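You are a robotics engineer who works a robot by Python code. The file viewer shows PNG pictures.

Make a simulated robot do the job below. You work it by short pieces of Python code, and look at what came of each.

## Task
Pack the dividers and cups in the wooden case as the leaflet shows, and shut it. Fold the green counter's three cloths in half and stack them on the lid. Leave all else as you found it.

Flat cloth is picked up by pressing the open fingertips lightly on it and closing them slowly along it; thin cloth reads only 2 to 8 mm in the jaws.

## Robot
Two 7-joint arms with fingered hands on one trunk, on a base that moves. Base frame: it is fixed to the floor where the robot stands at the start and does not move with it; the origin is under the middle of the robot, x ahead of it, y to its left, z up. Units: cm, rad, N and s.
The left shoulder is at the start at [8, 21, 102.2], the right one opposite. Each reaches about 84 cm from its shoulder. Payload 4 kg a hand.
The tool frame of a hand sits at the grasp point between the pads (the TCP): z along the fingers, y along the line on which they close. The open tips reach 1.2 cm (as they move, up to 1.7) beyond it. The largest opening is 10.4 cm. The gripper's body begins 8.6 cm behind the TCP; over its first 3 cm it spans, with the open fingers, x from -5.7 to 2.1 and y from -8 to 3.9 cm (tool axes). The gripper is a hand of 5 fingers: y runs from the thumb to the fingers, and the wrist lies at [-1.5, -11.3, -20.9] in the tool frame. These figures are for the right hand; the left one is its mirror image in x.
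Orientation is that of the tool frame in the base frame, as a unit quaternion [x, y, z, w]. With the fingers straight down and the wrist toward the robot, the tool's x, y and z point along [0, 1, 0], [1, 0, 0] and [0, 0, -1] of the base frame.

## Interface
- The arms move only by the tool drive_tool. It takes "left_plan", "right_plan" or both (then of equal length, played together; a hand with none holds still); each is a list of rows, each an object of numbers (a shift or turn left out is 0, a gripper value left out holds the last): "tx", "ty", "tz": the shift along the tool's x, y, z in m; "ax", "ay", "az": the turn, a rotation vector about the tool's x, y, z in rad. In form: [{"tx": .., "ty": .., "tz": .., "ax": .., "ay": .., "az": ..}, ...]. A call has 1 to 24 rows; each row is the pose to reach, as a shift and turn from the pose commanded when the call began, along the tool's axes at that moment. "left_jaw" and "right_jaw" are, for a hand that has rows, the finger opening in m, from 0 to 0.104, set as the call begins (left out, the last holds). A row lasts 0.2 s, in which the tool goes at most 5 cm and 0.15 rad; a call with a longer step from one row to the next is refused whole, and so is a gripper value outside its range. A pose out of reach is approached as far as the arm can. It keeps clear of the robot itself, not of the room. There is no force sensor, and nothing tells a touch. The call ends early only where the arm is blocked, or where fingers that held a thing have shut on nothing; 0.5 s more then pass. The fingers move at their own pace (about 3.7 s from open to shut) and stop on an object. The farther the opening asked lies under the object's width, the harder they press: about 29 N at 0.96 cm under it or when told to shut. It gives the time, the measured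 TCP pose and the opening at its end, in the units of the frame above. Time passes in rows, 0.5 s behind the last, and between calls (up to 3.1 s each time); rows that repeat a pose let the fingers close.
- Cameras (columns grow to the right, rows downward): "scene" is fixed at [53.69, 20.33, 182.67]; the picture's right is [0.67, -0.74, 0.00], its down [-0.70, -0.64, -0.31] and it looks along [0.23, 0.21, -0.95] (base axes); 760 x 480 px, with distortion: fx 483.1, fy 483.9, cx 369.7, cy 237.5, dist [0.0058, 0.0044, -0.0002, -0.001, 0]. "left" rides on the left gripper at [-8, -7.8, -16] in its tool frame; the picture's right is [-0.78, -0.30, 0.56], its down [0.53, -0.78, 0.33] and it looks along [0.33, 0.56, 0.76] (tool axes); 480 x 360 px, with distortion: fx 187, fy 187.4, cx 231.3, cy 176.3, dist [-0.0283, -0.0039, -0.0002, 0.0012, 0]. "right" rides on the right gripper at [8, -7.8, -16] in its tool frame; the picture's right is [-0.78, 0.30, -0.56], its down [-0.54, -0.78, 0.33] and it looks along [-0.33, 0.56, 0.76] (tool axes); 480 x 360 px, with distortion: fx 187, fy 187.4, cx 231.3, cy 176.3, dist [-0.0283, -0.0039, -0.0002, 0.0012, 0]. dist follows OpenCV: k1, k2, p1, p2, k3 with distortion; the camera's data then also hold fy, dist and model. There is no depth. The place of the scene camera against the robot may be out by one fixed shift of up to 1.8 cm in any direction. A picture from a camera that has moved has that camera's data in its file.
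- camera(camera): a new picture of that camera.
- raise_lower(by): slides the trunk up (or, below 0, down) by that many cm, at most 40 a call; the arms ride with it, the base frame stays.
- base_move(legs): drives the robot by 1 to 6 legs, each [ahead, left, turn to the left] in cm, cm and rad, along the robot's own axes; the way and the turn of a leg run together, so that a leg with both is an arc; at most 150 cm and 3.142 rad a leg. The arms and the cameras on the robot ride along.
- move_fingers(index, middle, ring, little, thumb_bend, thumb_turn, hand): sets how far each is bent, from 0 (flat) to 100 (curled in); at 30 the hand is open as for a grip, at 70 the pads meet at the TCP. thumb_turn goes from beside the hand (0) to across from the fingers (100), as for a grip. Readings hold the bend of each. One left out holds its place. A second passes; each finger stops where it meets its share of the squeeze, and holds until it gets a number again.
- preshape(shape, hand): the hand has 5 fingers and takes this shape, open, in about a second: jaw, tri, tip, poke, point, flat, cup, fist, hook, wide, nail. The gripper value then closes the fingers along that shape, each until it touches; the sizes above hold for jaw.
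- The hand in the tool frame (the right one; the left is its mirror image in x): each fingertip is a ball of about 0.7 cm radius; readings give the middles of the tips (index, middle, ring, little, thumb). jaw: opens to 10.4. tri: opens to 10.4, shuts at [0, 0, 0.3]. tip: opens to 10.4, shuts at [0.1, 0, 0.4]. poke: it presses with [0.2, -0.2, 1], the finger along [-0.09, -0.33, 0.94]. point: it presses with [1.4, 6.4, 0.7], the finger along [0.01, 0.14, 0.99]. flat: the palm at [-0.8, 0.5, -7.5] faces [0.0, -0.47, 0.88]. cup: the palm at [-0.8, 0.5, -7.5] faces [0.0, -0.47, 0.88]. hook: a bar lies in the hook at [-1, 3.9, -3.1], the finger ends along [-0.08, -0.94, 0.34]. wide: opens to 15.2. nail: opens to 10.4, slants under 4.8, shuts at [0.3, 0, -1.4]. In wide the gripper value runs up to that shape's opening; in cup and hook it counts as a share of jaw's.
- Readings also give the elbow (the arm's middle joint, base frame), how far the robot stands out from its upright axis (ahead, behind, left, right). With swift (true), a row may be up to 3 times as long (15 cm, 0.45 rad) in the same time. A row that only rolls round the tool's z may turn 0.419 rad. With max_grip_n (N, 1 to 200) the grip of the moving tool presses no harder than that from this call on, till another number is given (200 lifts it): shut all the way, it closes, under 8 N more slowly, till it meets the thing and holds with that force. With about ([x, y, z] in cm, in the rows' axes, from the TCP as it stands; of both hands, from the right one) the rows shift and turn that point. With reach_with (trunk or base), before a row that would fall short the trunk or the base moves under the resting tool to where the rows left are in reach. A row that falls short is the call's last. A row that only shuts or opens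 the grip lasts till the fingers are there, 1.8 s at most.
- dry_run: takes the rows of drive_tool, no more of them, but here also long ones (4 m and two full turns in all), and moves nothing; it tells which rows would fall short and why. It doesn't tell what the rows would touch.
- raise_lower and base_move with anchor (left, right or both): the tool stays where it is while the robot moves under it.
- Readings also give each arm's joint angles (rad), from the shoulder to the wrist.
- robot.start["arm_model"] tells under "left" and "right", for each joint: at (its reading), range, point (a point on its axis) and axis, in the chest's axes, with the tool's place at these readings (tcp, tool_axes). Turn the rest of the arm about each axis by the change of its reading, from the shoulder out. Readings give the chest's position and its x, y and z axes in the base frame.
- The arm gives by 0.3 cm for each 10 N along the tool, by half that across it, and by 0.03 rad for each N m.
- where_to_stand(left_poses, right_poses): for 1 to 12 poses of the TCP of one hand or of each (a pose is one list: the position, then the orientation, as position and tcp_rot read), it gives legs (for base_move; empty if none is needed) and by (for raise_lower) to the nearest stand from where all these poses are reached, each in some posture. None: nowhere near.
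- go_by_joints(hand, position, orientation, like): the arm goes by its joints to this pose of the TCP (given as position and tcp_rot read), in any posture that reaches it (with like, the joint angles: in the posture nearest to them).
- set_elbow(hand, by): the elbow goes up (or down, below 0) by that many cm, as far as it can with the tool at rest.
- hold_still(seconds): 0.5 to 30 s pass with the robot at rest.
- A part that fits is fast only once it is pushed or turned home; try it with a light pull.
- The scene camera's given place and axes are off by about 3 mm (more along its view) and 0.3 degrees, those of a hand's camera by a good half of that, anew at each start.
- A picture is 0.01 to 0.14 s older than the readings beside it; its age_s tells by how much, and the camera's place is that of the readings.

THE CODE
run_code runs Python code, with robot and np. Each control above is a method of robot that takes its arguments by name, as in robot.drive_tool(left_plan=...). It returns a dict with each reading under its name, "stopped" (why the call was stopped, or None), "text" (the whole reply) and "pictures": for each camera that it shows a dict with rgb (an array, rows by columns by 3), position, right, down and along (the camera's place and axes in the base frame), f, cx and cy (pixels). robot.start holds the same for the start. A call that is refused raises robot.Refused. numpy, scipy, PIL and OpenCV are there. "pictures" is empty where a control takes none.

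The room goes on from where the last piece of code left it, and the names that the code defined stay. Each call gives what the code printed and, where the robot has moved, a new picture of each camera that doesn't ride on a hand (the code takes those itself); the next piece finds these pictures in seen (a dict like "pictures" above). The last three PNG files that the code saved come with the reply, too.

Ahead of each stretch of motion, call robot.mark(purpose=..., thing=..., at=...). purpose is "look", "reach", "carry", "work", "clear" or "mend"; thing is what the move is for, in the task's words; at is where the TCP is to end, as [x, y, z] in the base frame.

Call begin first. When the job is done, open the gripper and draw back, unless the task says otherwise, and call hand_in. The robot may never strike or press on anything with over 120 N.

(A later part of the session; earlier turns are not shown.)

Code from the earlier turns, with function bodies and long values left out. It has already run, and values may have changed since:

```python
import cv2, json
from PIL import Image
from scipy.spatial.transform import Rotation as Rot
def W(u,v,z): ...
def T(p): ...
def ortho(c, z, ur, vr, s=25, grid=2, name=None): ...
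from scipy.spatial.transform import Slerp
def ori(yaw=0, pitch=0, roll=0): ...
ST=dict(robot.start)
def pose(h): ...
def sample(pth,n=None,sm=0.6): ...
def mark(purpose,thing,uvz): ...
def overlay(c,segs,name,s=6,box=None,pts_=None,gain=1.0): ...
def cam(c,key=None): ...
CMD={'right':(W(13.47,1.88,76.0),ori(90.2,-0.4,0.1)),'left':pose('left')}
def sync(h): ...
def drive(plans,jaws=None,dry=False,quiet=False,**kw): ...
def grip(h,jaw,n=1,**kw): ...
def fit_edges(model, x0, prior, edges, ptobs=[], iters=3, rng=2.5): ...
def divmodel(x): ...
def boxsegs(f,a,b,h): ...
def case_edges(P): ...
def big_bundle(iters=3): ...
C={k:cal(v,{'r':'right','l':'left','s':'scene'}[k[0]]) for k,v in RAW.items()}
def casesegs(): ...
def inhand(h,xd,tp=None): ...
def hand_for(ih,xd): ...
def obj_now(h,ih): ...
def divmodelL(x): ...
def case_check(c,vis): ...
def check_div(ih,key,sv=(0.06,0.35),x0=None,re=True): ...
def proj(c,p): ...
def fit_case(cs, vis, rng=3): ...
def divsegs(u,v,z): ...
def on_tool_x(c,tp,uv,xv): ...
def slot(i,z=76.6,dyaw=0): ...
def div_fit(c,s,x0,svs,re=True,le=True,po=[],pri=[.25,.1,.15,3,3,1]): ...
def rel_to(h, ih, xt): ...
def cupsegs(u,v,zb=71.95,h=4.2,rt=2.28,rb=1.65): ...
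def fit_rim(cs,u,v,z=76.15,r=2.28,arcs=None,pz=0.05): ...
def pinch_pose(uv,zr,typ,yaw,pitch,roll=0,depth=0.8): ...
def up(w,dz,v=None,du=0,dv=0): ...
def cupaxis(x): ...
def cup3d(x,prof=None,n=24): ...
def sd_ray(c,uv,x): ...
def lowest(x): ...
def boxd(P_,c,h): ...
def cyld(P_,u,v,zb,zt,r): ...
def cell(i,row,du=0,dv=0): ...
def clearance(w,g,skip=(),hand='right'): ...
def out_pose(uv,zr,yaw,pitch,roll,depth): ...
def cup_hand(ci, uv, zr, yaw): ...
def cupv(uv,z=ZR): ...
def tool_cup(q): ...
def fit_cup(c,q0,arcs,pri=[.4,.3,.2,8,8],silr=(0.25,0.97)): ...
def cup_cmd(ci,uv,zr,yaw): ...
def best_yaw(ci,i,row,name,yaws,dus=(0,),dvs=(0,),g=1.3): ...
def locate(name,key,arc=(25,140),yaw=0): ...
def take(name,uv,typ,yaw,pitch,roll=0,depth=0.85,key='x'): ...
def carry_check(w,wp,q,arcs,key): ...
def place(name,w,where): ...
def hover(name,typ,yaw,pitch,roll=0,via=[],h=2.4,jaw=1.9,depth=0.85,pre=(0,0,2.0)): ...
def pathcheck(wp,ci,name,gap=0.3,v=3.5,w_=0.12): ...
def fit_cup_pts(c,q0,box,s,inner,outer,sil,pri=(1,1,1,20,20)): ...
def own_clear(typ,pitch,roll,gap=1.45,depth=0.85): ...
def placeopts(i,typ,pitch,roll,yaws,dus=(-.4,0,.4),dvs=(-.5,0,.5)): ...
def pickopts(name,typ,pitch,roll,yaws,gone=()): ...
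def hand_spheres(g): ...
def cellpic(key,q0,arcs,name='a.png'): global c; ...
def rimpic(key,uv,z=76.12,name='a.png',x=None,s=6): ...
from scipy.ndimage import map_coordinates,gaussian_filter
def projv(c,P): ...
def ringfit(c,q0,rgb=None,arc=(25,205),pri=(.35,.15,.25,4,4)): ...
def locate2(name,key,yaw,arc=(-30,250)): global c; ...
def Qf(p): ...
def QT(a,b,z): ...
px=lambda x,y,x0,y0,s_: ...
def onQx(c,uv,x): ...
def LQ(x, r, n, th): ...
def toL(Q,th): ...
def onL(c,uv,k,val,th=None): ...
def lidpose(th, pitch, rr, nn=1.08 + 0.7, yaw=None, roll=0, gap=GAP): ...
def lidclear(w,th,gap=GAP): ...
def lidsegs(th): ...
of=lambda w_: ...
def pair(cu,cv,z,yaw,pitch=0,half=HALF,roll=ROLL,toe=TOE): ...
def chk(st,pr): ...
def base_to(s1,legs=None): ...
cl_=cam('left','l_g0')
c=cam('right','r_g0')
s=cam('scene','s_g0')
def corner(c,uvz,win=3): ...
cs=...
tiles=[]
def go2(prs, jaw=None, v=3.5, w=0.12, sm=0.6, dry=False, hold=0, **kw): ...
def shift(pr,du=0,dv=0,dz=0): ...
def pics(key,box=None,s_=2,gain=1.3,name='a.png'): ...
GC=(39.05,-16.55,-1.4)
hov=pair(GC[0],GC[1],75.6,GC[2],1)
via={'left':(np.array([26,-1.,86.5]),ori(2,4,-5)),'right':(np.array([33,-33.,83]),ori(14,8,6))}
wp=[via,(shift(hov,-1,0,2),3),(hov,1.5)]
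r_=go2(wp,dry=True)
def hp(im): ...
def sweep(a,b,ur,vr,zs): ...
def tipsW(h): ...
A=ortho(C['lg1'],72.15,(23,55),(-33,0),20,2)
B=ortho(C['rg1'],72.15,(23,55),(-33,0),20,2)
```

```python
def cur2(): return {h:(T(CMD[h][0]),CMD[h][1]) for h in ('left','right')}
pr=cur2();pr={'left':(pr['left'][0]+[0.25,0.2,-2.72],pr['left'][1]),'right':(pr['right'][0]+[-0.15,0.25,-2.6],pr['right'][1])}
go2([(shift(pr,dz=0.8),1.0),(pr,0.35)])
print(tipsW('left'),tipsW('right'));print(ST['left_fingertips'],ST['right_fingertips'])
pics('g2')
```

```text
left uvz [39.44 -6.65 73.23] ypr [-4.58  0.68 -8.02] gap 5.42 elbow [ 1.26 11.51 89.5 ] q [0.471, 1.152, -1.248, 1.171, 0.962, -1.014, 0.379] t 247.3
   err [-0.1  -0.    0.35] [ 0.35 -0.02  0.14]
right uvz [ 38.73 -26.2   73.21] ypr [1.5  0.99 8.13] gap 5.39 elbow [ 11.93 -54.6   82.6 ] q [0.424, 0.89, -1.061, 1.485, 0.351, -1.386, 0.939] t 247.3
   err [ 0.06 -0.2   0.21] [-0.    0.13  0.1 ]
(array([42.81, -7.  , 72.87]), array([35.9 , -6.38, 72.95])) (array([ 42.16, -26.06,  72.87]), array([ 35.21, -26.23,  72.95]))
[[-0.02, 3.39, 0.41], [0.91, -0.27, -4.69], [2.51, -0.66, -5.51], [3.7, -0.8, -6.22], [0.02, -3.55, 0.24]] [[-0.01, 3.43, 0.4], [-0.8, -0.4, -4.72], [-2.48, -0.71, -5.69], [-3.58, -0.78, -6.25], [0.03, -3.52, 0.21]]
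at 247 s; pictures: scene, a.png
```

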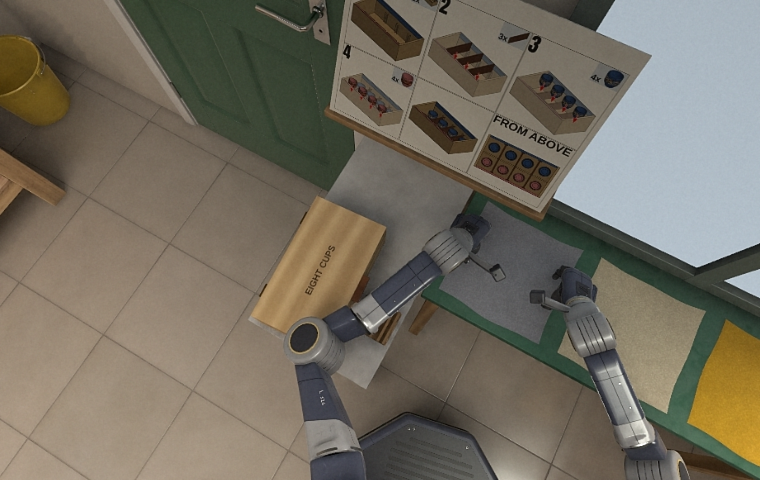

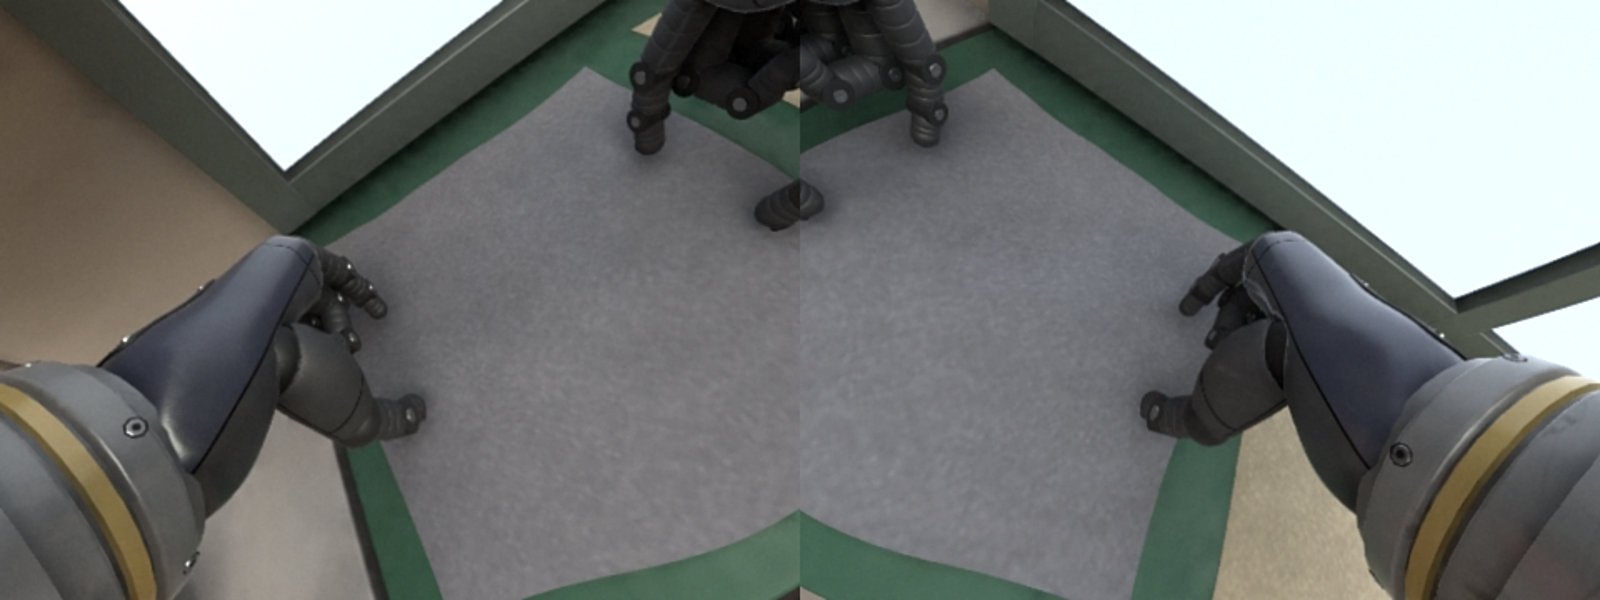

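```python
mark('work','grey cloth',T(CMD['right'][0]))
def grip2(jaw,n=1,**kw): return drive({h:[CMD[h]]*n for h in ('left','right')},{h:jaw for h in ('left','right')},**kw)
r=grip2(0,n=9,max_grip_n=10)
print(tipsW('left'),tipsW('right'));print(ST['left_fingertips'],ST['right_fingertips'])
pics('g3')
```

```text
STOPPED: stopped in row 4 (left hand): the held thing left the tool; the commanded pose is now the measured one
time_s: 252.0
left_position: [93.94, 25.39, 73.19]
left_tcp_rot: [0.649, 0.758, -0.041, 0.057]
left_finger_gap: 0.0
left_shape: tip
left_bend: [73.0, 100.0, 100.0, 100.0, 63.0, 100.0]
left_fingertips: [[-0.32, -0.59, 0.09], [0.85, -0.29, -5.87], [2.51, -0.47, -6.57], [3.7, -0.52, -6.94], [0.02, -1.51, 0.19]]
left_joint angles: [0.471, 1.152, -1.248, 1.175, 0.96, -1.016, 0.382]
left_elbow: [52.5, 34.2, 89.4]
right_position: [97.72, 6.37, 73.18]
right_tcp_rot: [0.607, 0.792, 0.049, -0.05]
right_fi
left uvz [39.4  -6.7  73.19] ypr [-4.58  0.68 -8.02] gap 0.0 elbow [ 1.16 11.54 89.4 ] q [0.471, 1.152, -1.248, 1.175, 0.96, -1.016, 0.382] t 252.0
   err [0. 0. 0.] [0. 0. 0.]
right uvz [ 38.64 -26.07  73.18] ypr [1.51 0.97 7.97] gap 0.6 elbow [ 11.95 -54.5   82.6 ] q [0.421, 0.89, -1.063, 1.487, 0.349, -1.389, 0.942] t 252.0
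   err [0. 0. 0.] [0. 0. 0.]
(array([38.79, -6.98, 73.14]), array([37.9 , -6.58, 72.98])) (array([ 37.63, -25.69,  73.34]), array([ 36.84, -26.12,  72.96]))
[[-0.32, -0.59, 0.09], [0.85, -0.29, -5.87], [2.51, -0.47, -6.57], [3.7, -0.52, -6.94], [0.02, -1.51, 0.19]] [[0.43, -1.0, -0.12], [-0.78, -0.25, -5.85], [-2.51, -0.42, -6.68], [-3.66, -0.61, -7.04], [-0.02, -1.81, 0.19]]
at 252 s; pictures: scene, a.png
```

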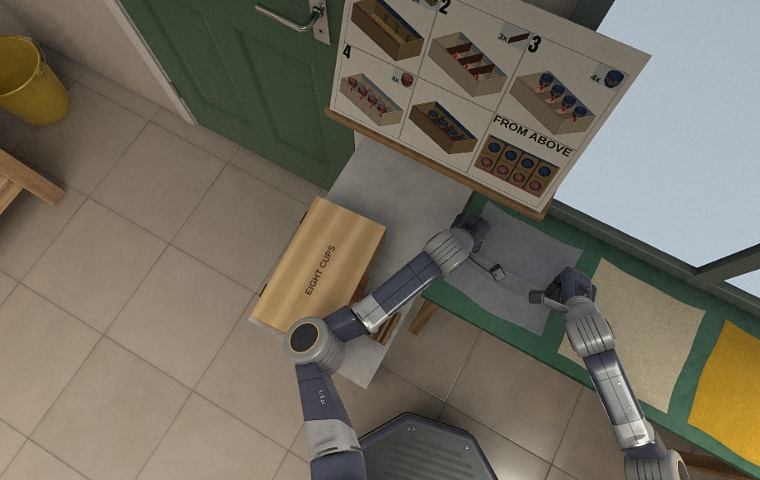

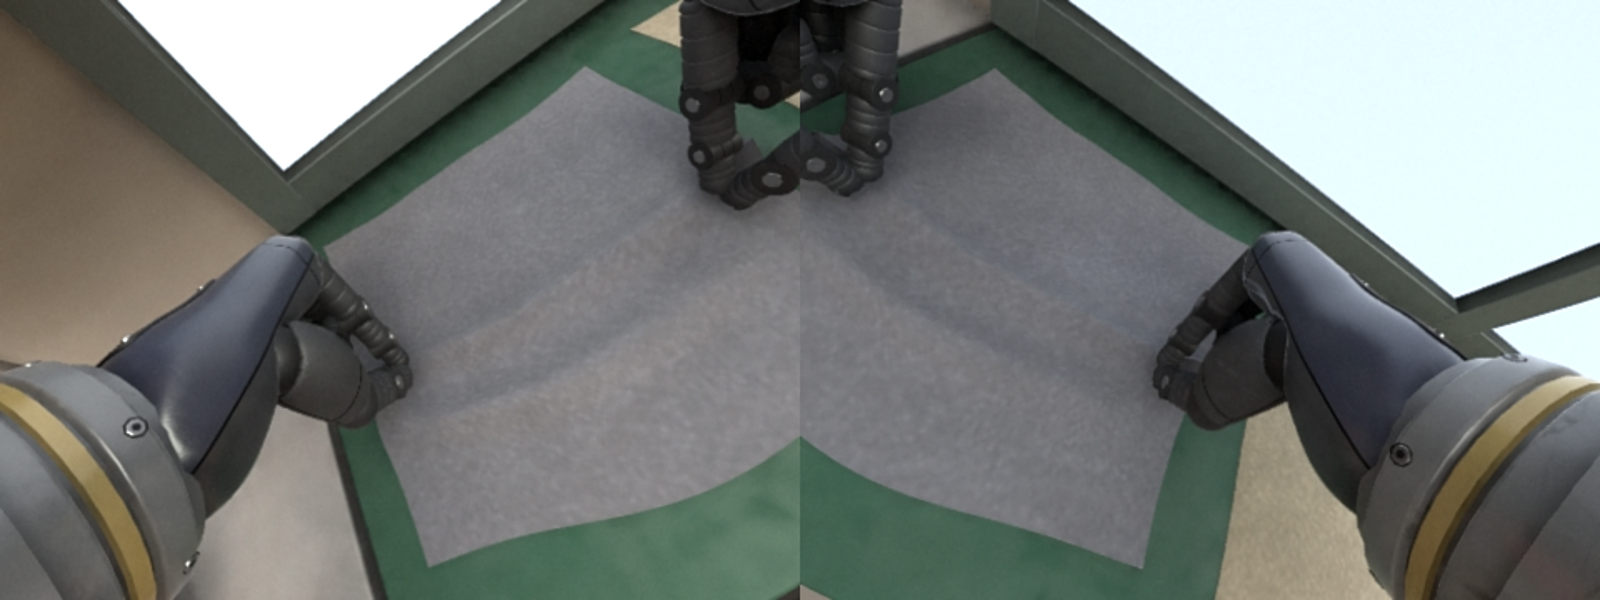

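```python
def zoom4(key,name='b.png',gain=1.7):
    L_=np.clip(C['l'+key]['rgb']*gain,0,255).astype('u1');R2=np.clip(C['r'+key]['rgb']*gain,0,255).astype('u1')
    f=lambda im,x0,y0:cv2.resize(im[y0:y0+110,x0:x0+120],None,fx=5,fy=5,interpolation=cv2.INTER_CUBIC)
    Image.fromarray(np.vstack([np.hstack([f(L_,170,165),f(R2,180,165)]),np.hstack([f(R2,0,45),f(L_,360,45)])])).save(name)
zoom4('g3')
s=cam('scene','s_g3');C['s_g3']=s
A=ortho(C['lg3'],72.1,(23,55),(-33,0),20,2);B=ortho(C['rg3'],72.1,(23,55),(-33,0),20,2)
Image.fromarray(np.clip(np.hstack([A,B])*1.4,0,255).astype('u1')).save('a.png')
print(ST['left_bend'],ST['right_bend'])
```

```text
[73.0, 100.0, 100.0, 100.0, 63.0, 100.0] [74.0, 100.0, 100.0, 100.0, 62.0, 100.0]
at 252 s; pictures: b.png, a.png
```

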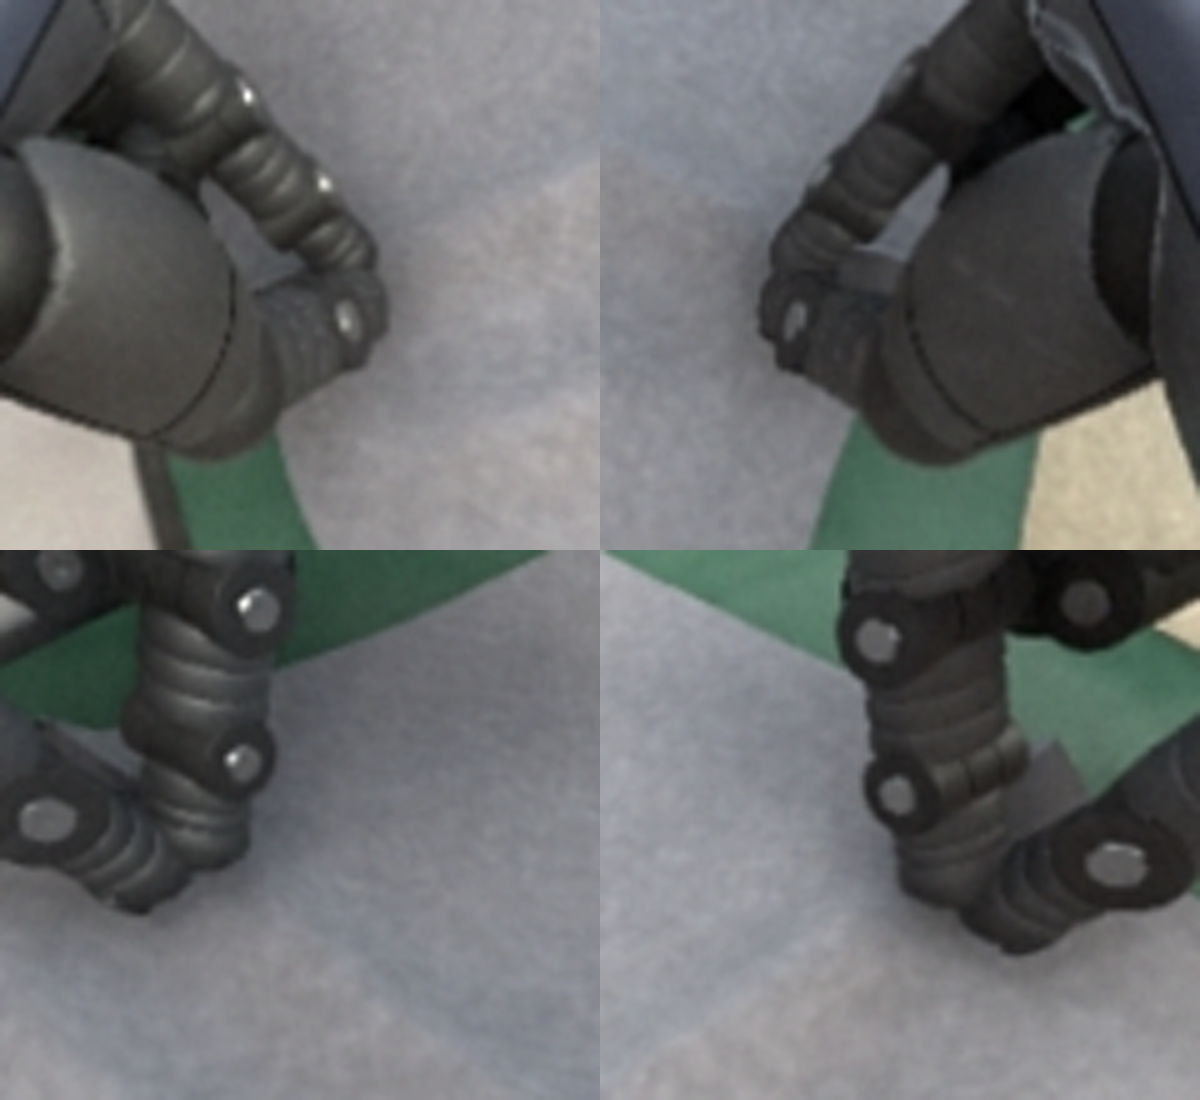

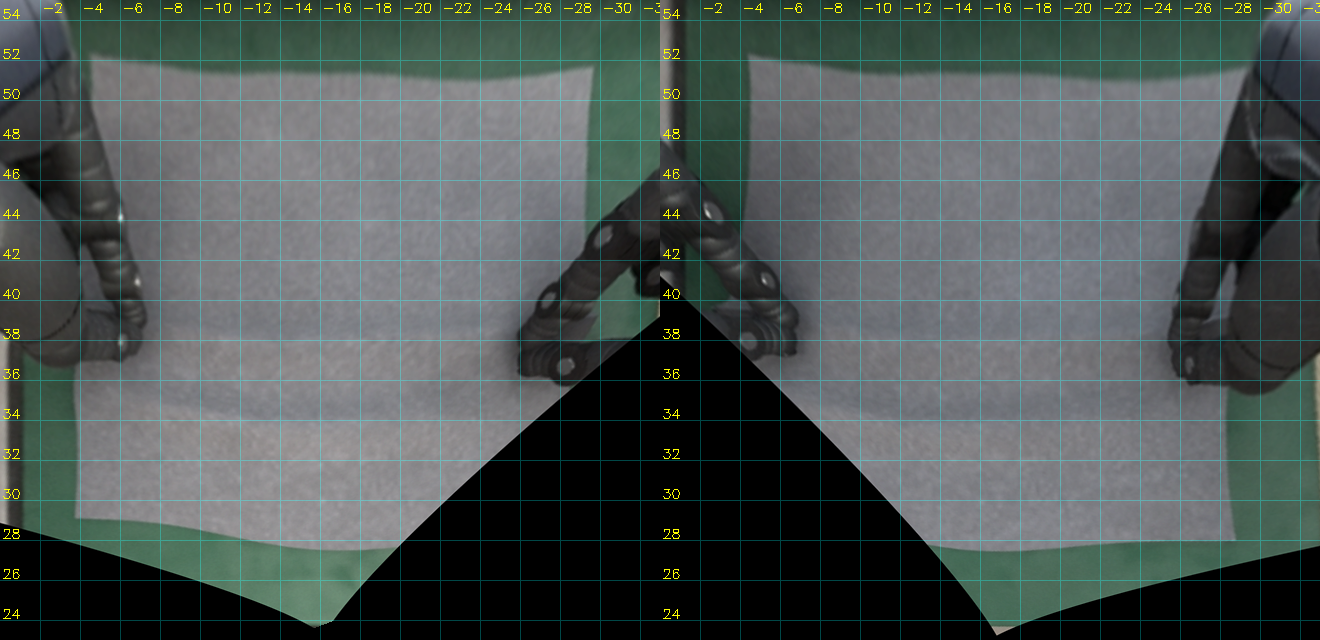

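```python
pr=cur2()
go2([(shift(pr,dz=3),0.8)])
print(ST['left_fingertips'],ST['right_fingertips'])
pics('g4');zoom4('g4')
```

```text
STOPPED: stopped in row 5 (right hand): the held thing left the tool; the commanded pose is now the measured one
time_s: 253.4
left_position: [93.96, 25.43, 76.13]
left_tcp_rot: [0.649, 0.758, -0.04, 0.058]
left_finger_gap: 0.29
left_shape: tip
left_bend: [71.0, 100.0, 100.0, 100.0, 64.0, 100.0]
left_fingertips: [[-0.26, -0.19, 0.35], [0.88, -0.41, -5.79], [2.46, -0.42, -6.53], [3.7, -0.52, -6.94], [0.1, -1.36, 0.27]]
left_joint angles: [0.471, 1.196, -1.215, 1.204, 0.979, -1.075, 0.393]
left_elbow: [52.9, 34.6, 90.6]
right_position: [97.76, 6.34, 76.15]
right_tcp_rot: [0.606, 0.792, 0.05, -0.05]
right_fin
left uvz [39.43 -6.66 76.13] ypr [-4.57  0.84 -8.03] gap 0.29 elbow [ 1.65 11.83 90.6 ] q [0.471, 1.196, -1.215, 1.204, 0.979, -1.075, 0.393] t 253.4
   err [0. 0. 0.] [0. 0. 0.]
right uvz [ 38.68 -26.11  76.15] ypr [1.59 1.07 8.04] gap 0.0 elbow [ 13.02 -54.35  83.7 ] q [0.405, 0.941, -1.021, 1.515, 0.384, -1.459, 0.932] t 253.4
   err [0. 0. 0.] [0. 0. 0.]
[[-0.26, -0.19, 0.35], [0.88, -0.41, -5.79], [2.46, -0.42, -6.53], [3.7, -0.52, -6.94], [0.1, -1.36, 0.27]] [[0.27, 0.46, 0.42], [-0.72, -0.26, -4.75], [-2.46, -0.71, -5.57], [-3.56, -0.94, -6.1], [0.04, -0.79, 0.3]]
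at 253 s; pictures: scene, a.png, b.png
```

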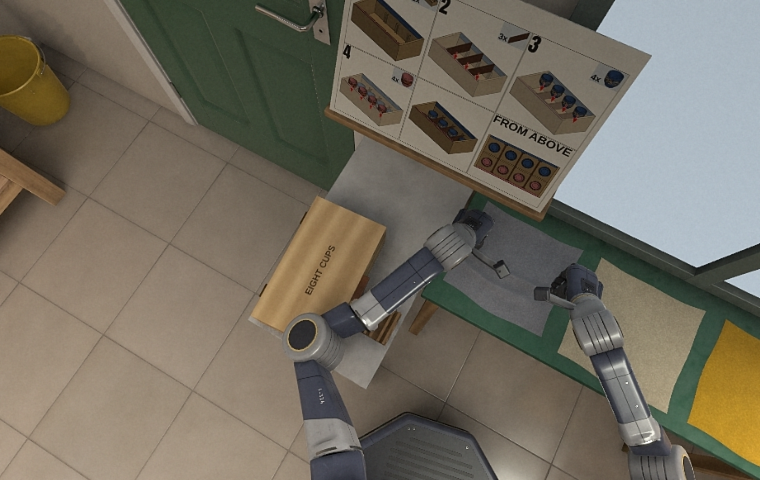

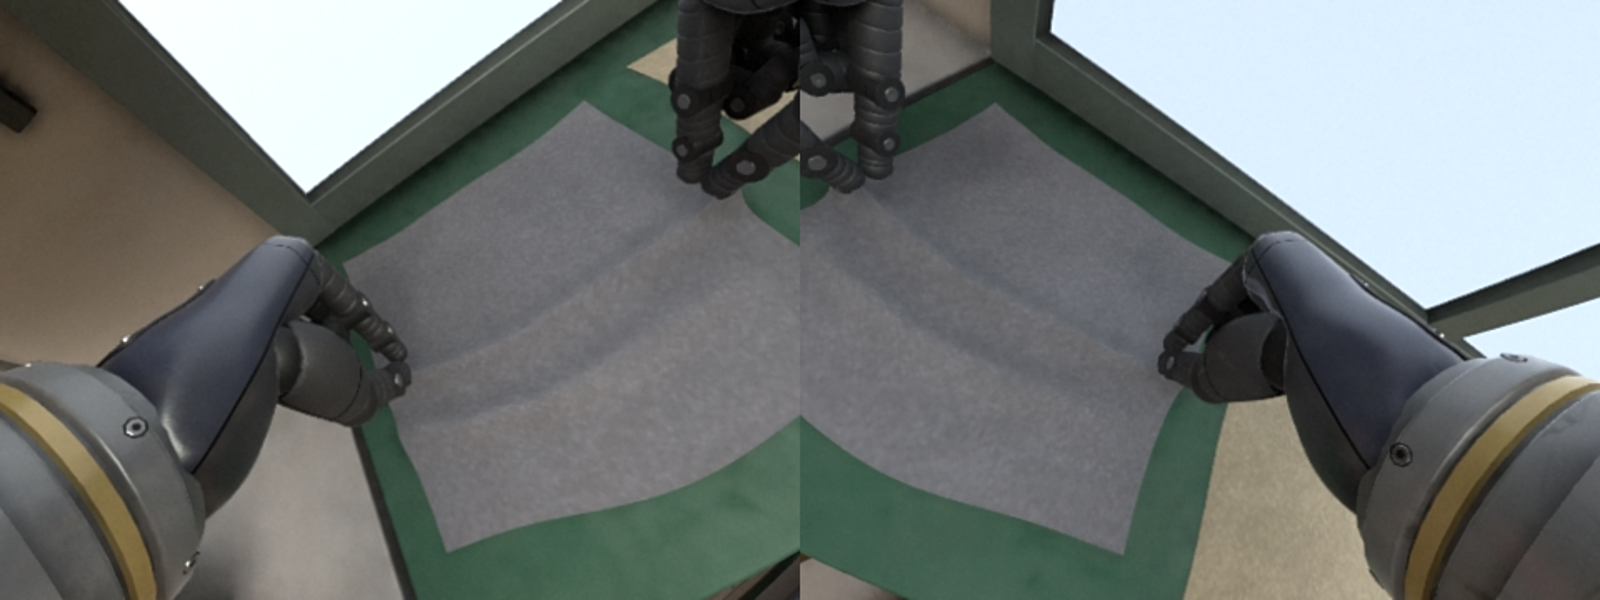

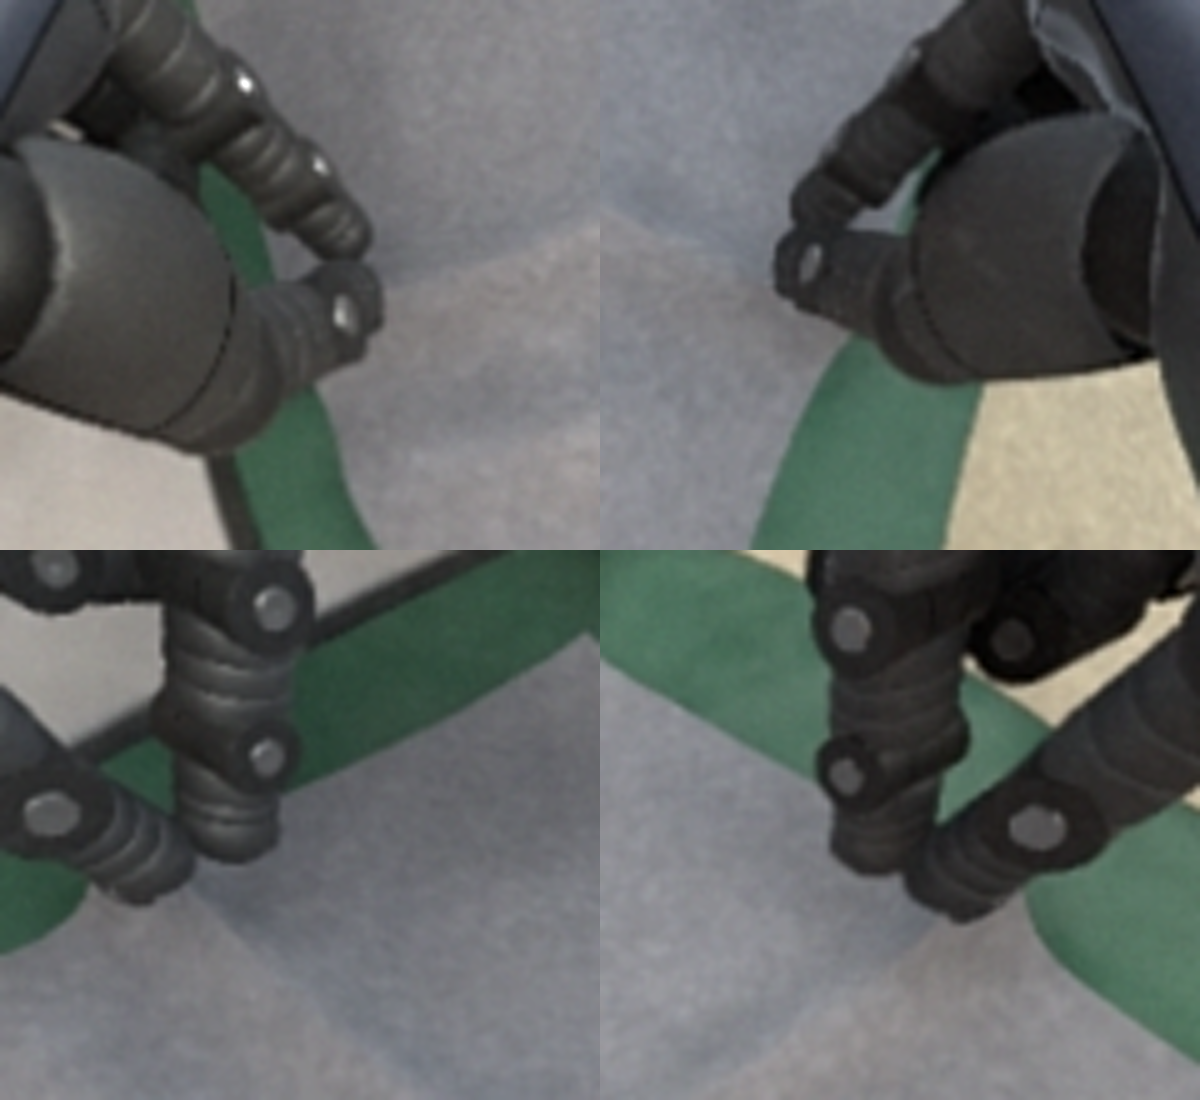

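```python
A=ortho(C['lg4'],72.1,(23,55),(-33,0),20,2);B=ortho(C['rg4'],72.1,(23,55),(-33,0),20,2)
Image.fromarray(np.clip(np.hstack([A,B])*1.4,0,255).astype('u1')).save('a.png')
def heightmap(a,b,ur,vr,zs,s_=8,win=5):
    sc=[]
    for z in zs:
        f=lambda im:(lambda g:gaussian_filter(g,0.8)-gaussian_filter(g,4))(im.astype('f4').mean(2))
        A=f(ortho(a,z,ur,vr,s_,0));B=f(ortho(b,z,ur,vr,s_,0))
        sc.append(gaussian_filter(A*B,win)/np.sqrt(gaussian_filter(A*A,win)*gaussian_filter(B*B,win)+1e-6))
    sc=np.array(sc);return np.array(zs)[sc.argmax(0)],sc.max(0)
Hm,Sc=heightmap(C['lg4'],C['rg4'],(28,52),(-26,-6),np.arange(71.8,76.5,0.15))
np.set_printoptions(linewidth=200)
for i in range(4,Hm.shape[0],8): print(round(52-i/8,1),np.where(Sc[i,8::16]>0.45,Hm[i,8::16]-72,np.nan).round(1))
print(tipsW('left'),tipsW('right'))
```

```text
51.5 [ 0.3  0.3 -0.2 -0.  -0.2  0.1  0.1 -0.  -0.   0.1]
50.5 [0.4 0.4 0.4 0.1 0.1 0.3 0.4 0.3 0.3 0.3]
49.5 [1.8 1.9 1.6 1.2 1.5 0.4 2.1 2.1 0.3 0.4]
48.5 [1.9 2.7 3.  2.2 2.2 2.5 2.8 2.8 2.1 1.6]
47.5 [0.1 3.4 3.4 0.3 3.3 3.4 4.  3.3 2.8 0.1]
46.5 [0.1 0.1 4.3 3.9 4.  4.3 4.5 4.2 3.4 0.3]
45.5 [0.3 0.1 0.1 0.1 4.5 4.5 4.5 4.5 0.3 0.1]
44.5 [2.4 0.1 0.1 0.1 0.1 0.1 0.1 0.1 0.3 0.3]
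43.5 [2.7 0.3 0.1 0.1 0.1 0.1 0.1 0.3 0.3 0.1]
42.5 [nan 0.3 0.1 0.1 0.1 0.1 0.1 0.3 0.3 0.3]
41.5 [nan 0.3 0.1 0.1 0.3 0.1 0.3 0.3 0.3 0.1]
40.5 [nan 0.1 0.1 0.3 0.1 0.3 0.3 0.3 0.3 4.5]
39.5 [-0.2  0.3  0.3  0.3  0.3  0.3  0.3  0.3  0.3  3.6]
38.5 [3.4 0.9 0.9 0.6 0.6 0.7 0.7 0.7 0.4 3.6]
37.5 [3.4 1.  1.  0.9 1.2 1.  1.  0.9 0.9 3.6]
36.5 [0.3 0.3 0.4 4.5 3.7 0.4 0.6 0.6 0.4 3.4]
35.5 [nan 0.3 0.3 0.3 0.3 0.3 0.3 0.4 0.4 0.3]
34.5 [nan 0.6 0.9 0.6 0.6 0.6 0.7 0.7 0.7 0.4]
33.5 [nan nan 0.9 0.7 0.9 0.9 0.9 0.7 0.7 nan]
32.5 [nan nan 0.3 0.4 0.7 0.6 0.4 0.4 0.3 nan]
31.5 [nan nan nan 0.3 0.4 0.4 0.3 0.3 nan nan]
30.5 [nan nan nan 0.3 0.3 0.3 0.3 0.1 nan nan]
29.5 [nan nan nan 0.1 0.3 0.3 0.3 nan nan nan]
28.5 [nan nan nan 1.5 3.9 0.3 0.3 nan nan nan]
(array([39.22, -6.95, 75.82]), array([38.09, -6.49, 75.83])) (array([ 39.13, -25.77,  75.78]), array([ 37.89, -26.05,  75.84]))
at 253 s; pictures: a.png
```

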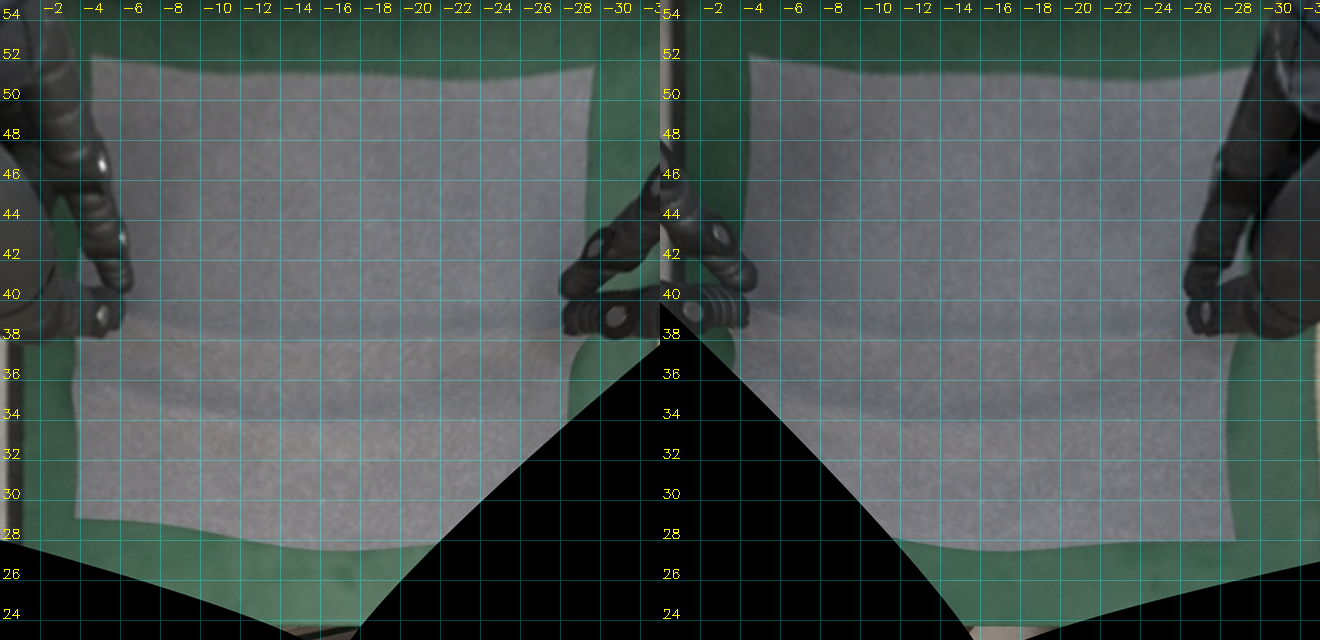

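```python
mark('mend','grey cloth',(39.6,-26.1,73.1))
pr={'left':(np.array([40.5,-6.7,72.9]),ori(-4.5,-0.7,-8)),'right':(np.array([39.58,-25.95,73.0]),ori(1.5,-0.9,8))}
go2([(shift(pr,dz=3.0),0.25),(shift(pr,dz=2.6),0.12),(shift(pr,dz=0.8),0.8),(pr,0.35)],jaw=4.0)
print(tipsW('left'),tipsW('right'));print(ST['left_fingertips'],ST['right_fingertips'])
pics('g5');zoom4('g5')
```

```text
left uvz [40.54 -6.7  73.23] ypr [-4.57 -0.44 -7.78] gap 3.86 elbow [ 2.36 10.53 89.8 ] q [0.417, 1.166, -1.211, 1.091, 0.976, -1.026, 0.34] t 256.7
   err [ 0.04 -0.    0.33] [-0.24  0.22  0.11]
right uvz [ 39.62 -26.01  73.22] ypr [ 1.6  -0.38  7.66] gap 3.98 elbow [ 12.53 -53.82  83.  ] q [0.387, 0.913, -1.021, 1.422, 0.375, -1.388, 0.908] t 256.7
   err [ 0.04 -0.06  0.22] [-0.5  -0.34 -0.17]
(array([43.19, -6.98, 72.78]), array([37.63, -6.5 , 72.97])) (array([ 42.33, -25.87,  72.87]), array([ 36.73, -26.16,  72.91]))
[[-0.01, 2.66, 0.43], [0.89, -0.5, -4.71], [2.48, -0.65, -5.53], [3.72, -0.86, -6.18], [0.01, -2.92, 0.28]] [[0.02, 2.72, 0.34], [-0.78, -0.32, -4.68], [-2.47, -0.76, -5.44], [-3.51, -0.89, -6.21], [-0.11, -2.89, 0.32]]
at 257 s; pictures: scene, a.png, b.png
```

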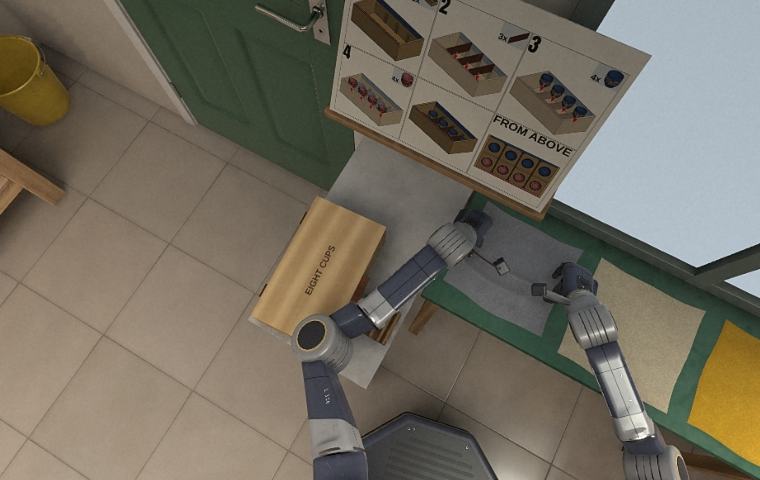

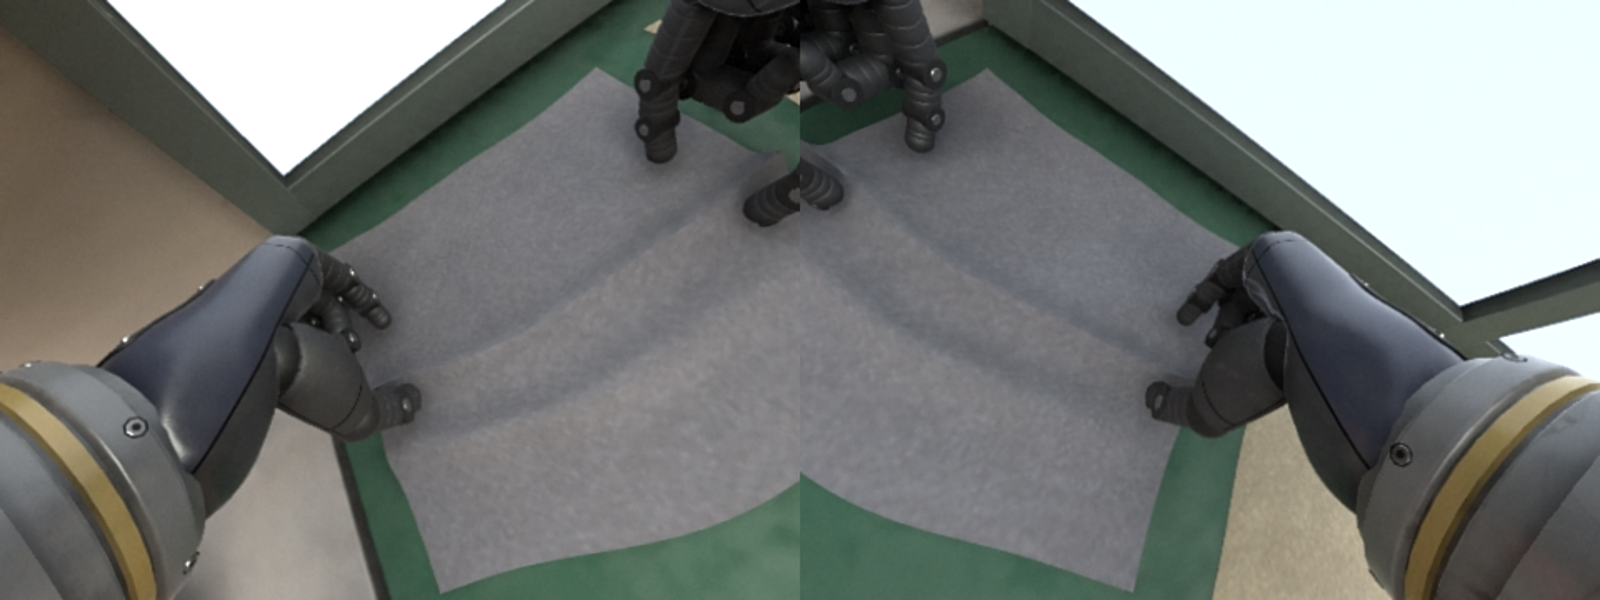

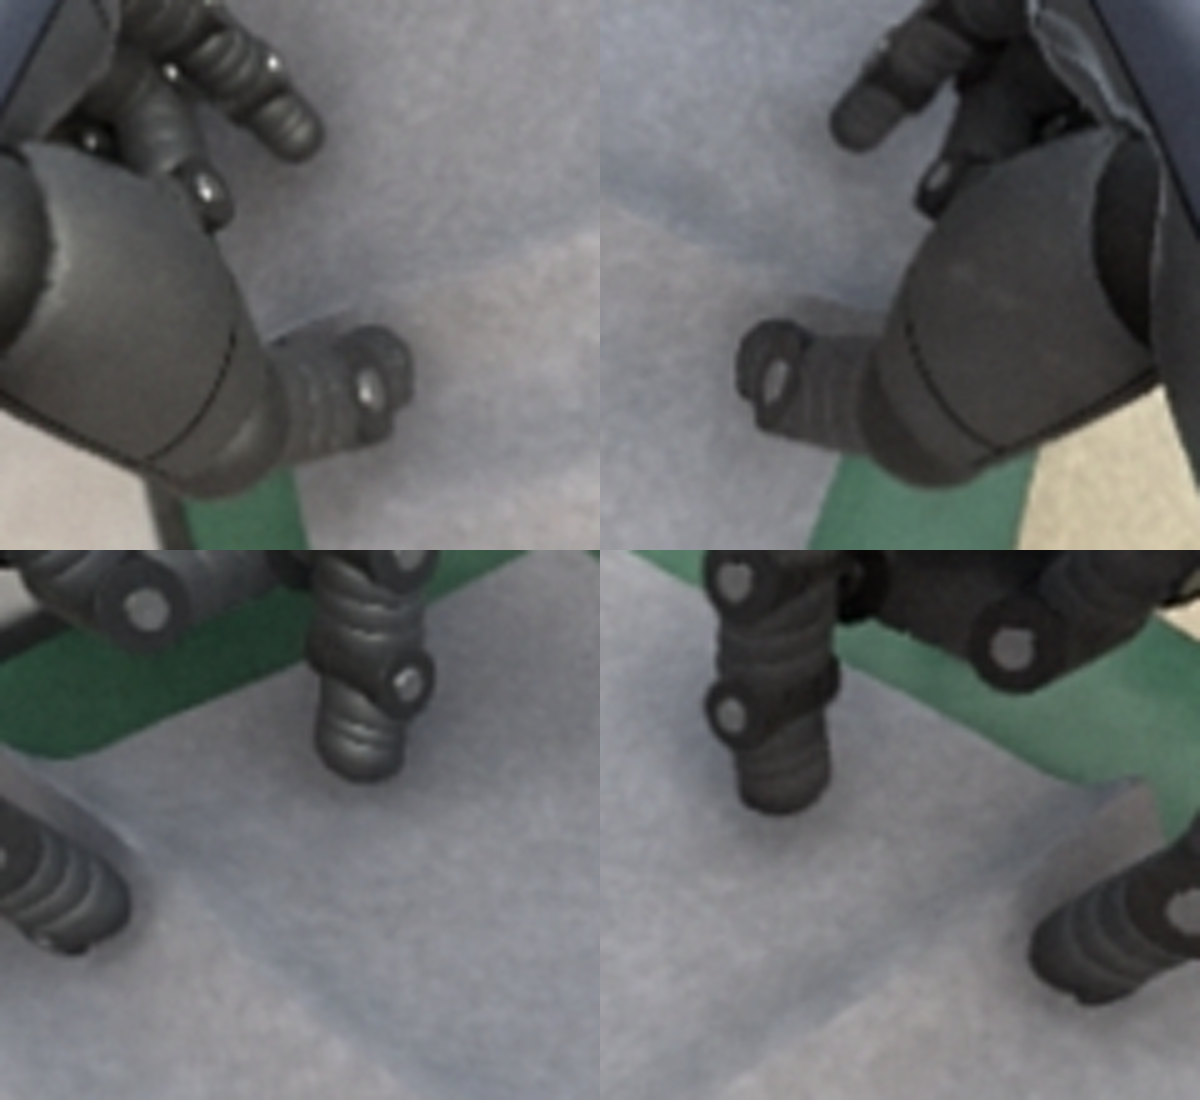

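```python
r=grip2(1.3,n=1,max_grip_n=10)
print(tipsW('left'),tipsW('right'));print(ST['left_fingertips'],ST['right_fingertips'])
pics('g6');zoom4('g6')
def orth2(key,ur,vr,z=72.1,name='c.png',s_=20):
    A=ortho(C['l'+key],z,ur,vr,s_,2);B=ortho(C['r'+key],z,ur,vr,s_,2)
    Image.fromarray(np.clip(np.hstack([A,B])*1.4,0,255).astype('u1')).save(name)
orth2('g6',(23,55),(-33,0))
```

```text
left uvz [40.49 -6.73 73.1 ] ypr [-4.59 -0.62 -7.93] gap 1.54 elbow [ 2.26 10.55 89.8 ] q [0.417, 1.166, -1.211, 1.091, 0.976, -1.03, 0.342] t 257.8
   err [-0.01 -0.03  0.2 ] [-0.07  0.07  0.1 ]
right uvz [ 39.49 -25.94  73.12] ypr [ 1.64 -0.91  7.97] gap 1.46 elbow [ 12.53 -53.82  83.  ] q [0.387, 0.909, -1.018, 1.424, 0.38, -1.391, 0.908] t 257.8
   err [-0.09  0.01  0.12] [ 0.02 -0.03 -0.14]
(array([41.25, -7.04, 72.94]), array([39.59, -6.76, 73.09])) (array([ 40.24, -25.75,  73.02]), array([ 38.7 , -25.93,  72.97]))
[[-0.22, 0.79, 0.18], [0.93, -0.24, -5.24], [2.5, -0.63, -5.95], [3.61, -0.89, -6.64], [-0.1, -0.89, 0.03]] [[0.15, 0.76, 0.11], [-0.8, -0.3, -5.24], [-2.51, -0.66, -5.99], [-3.6, -0.82, -6.62], [0.01, -0.79, 0.17]]
at 258 s; pictures: scene, a.png, b.png, c.png
```

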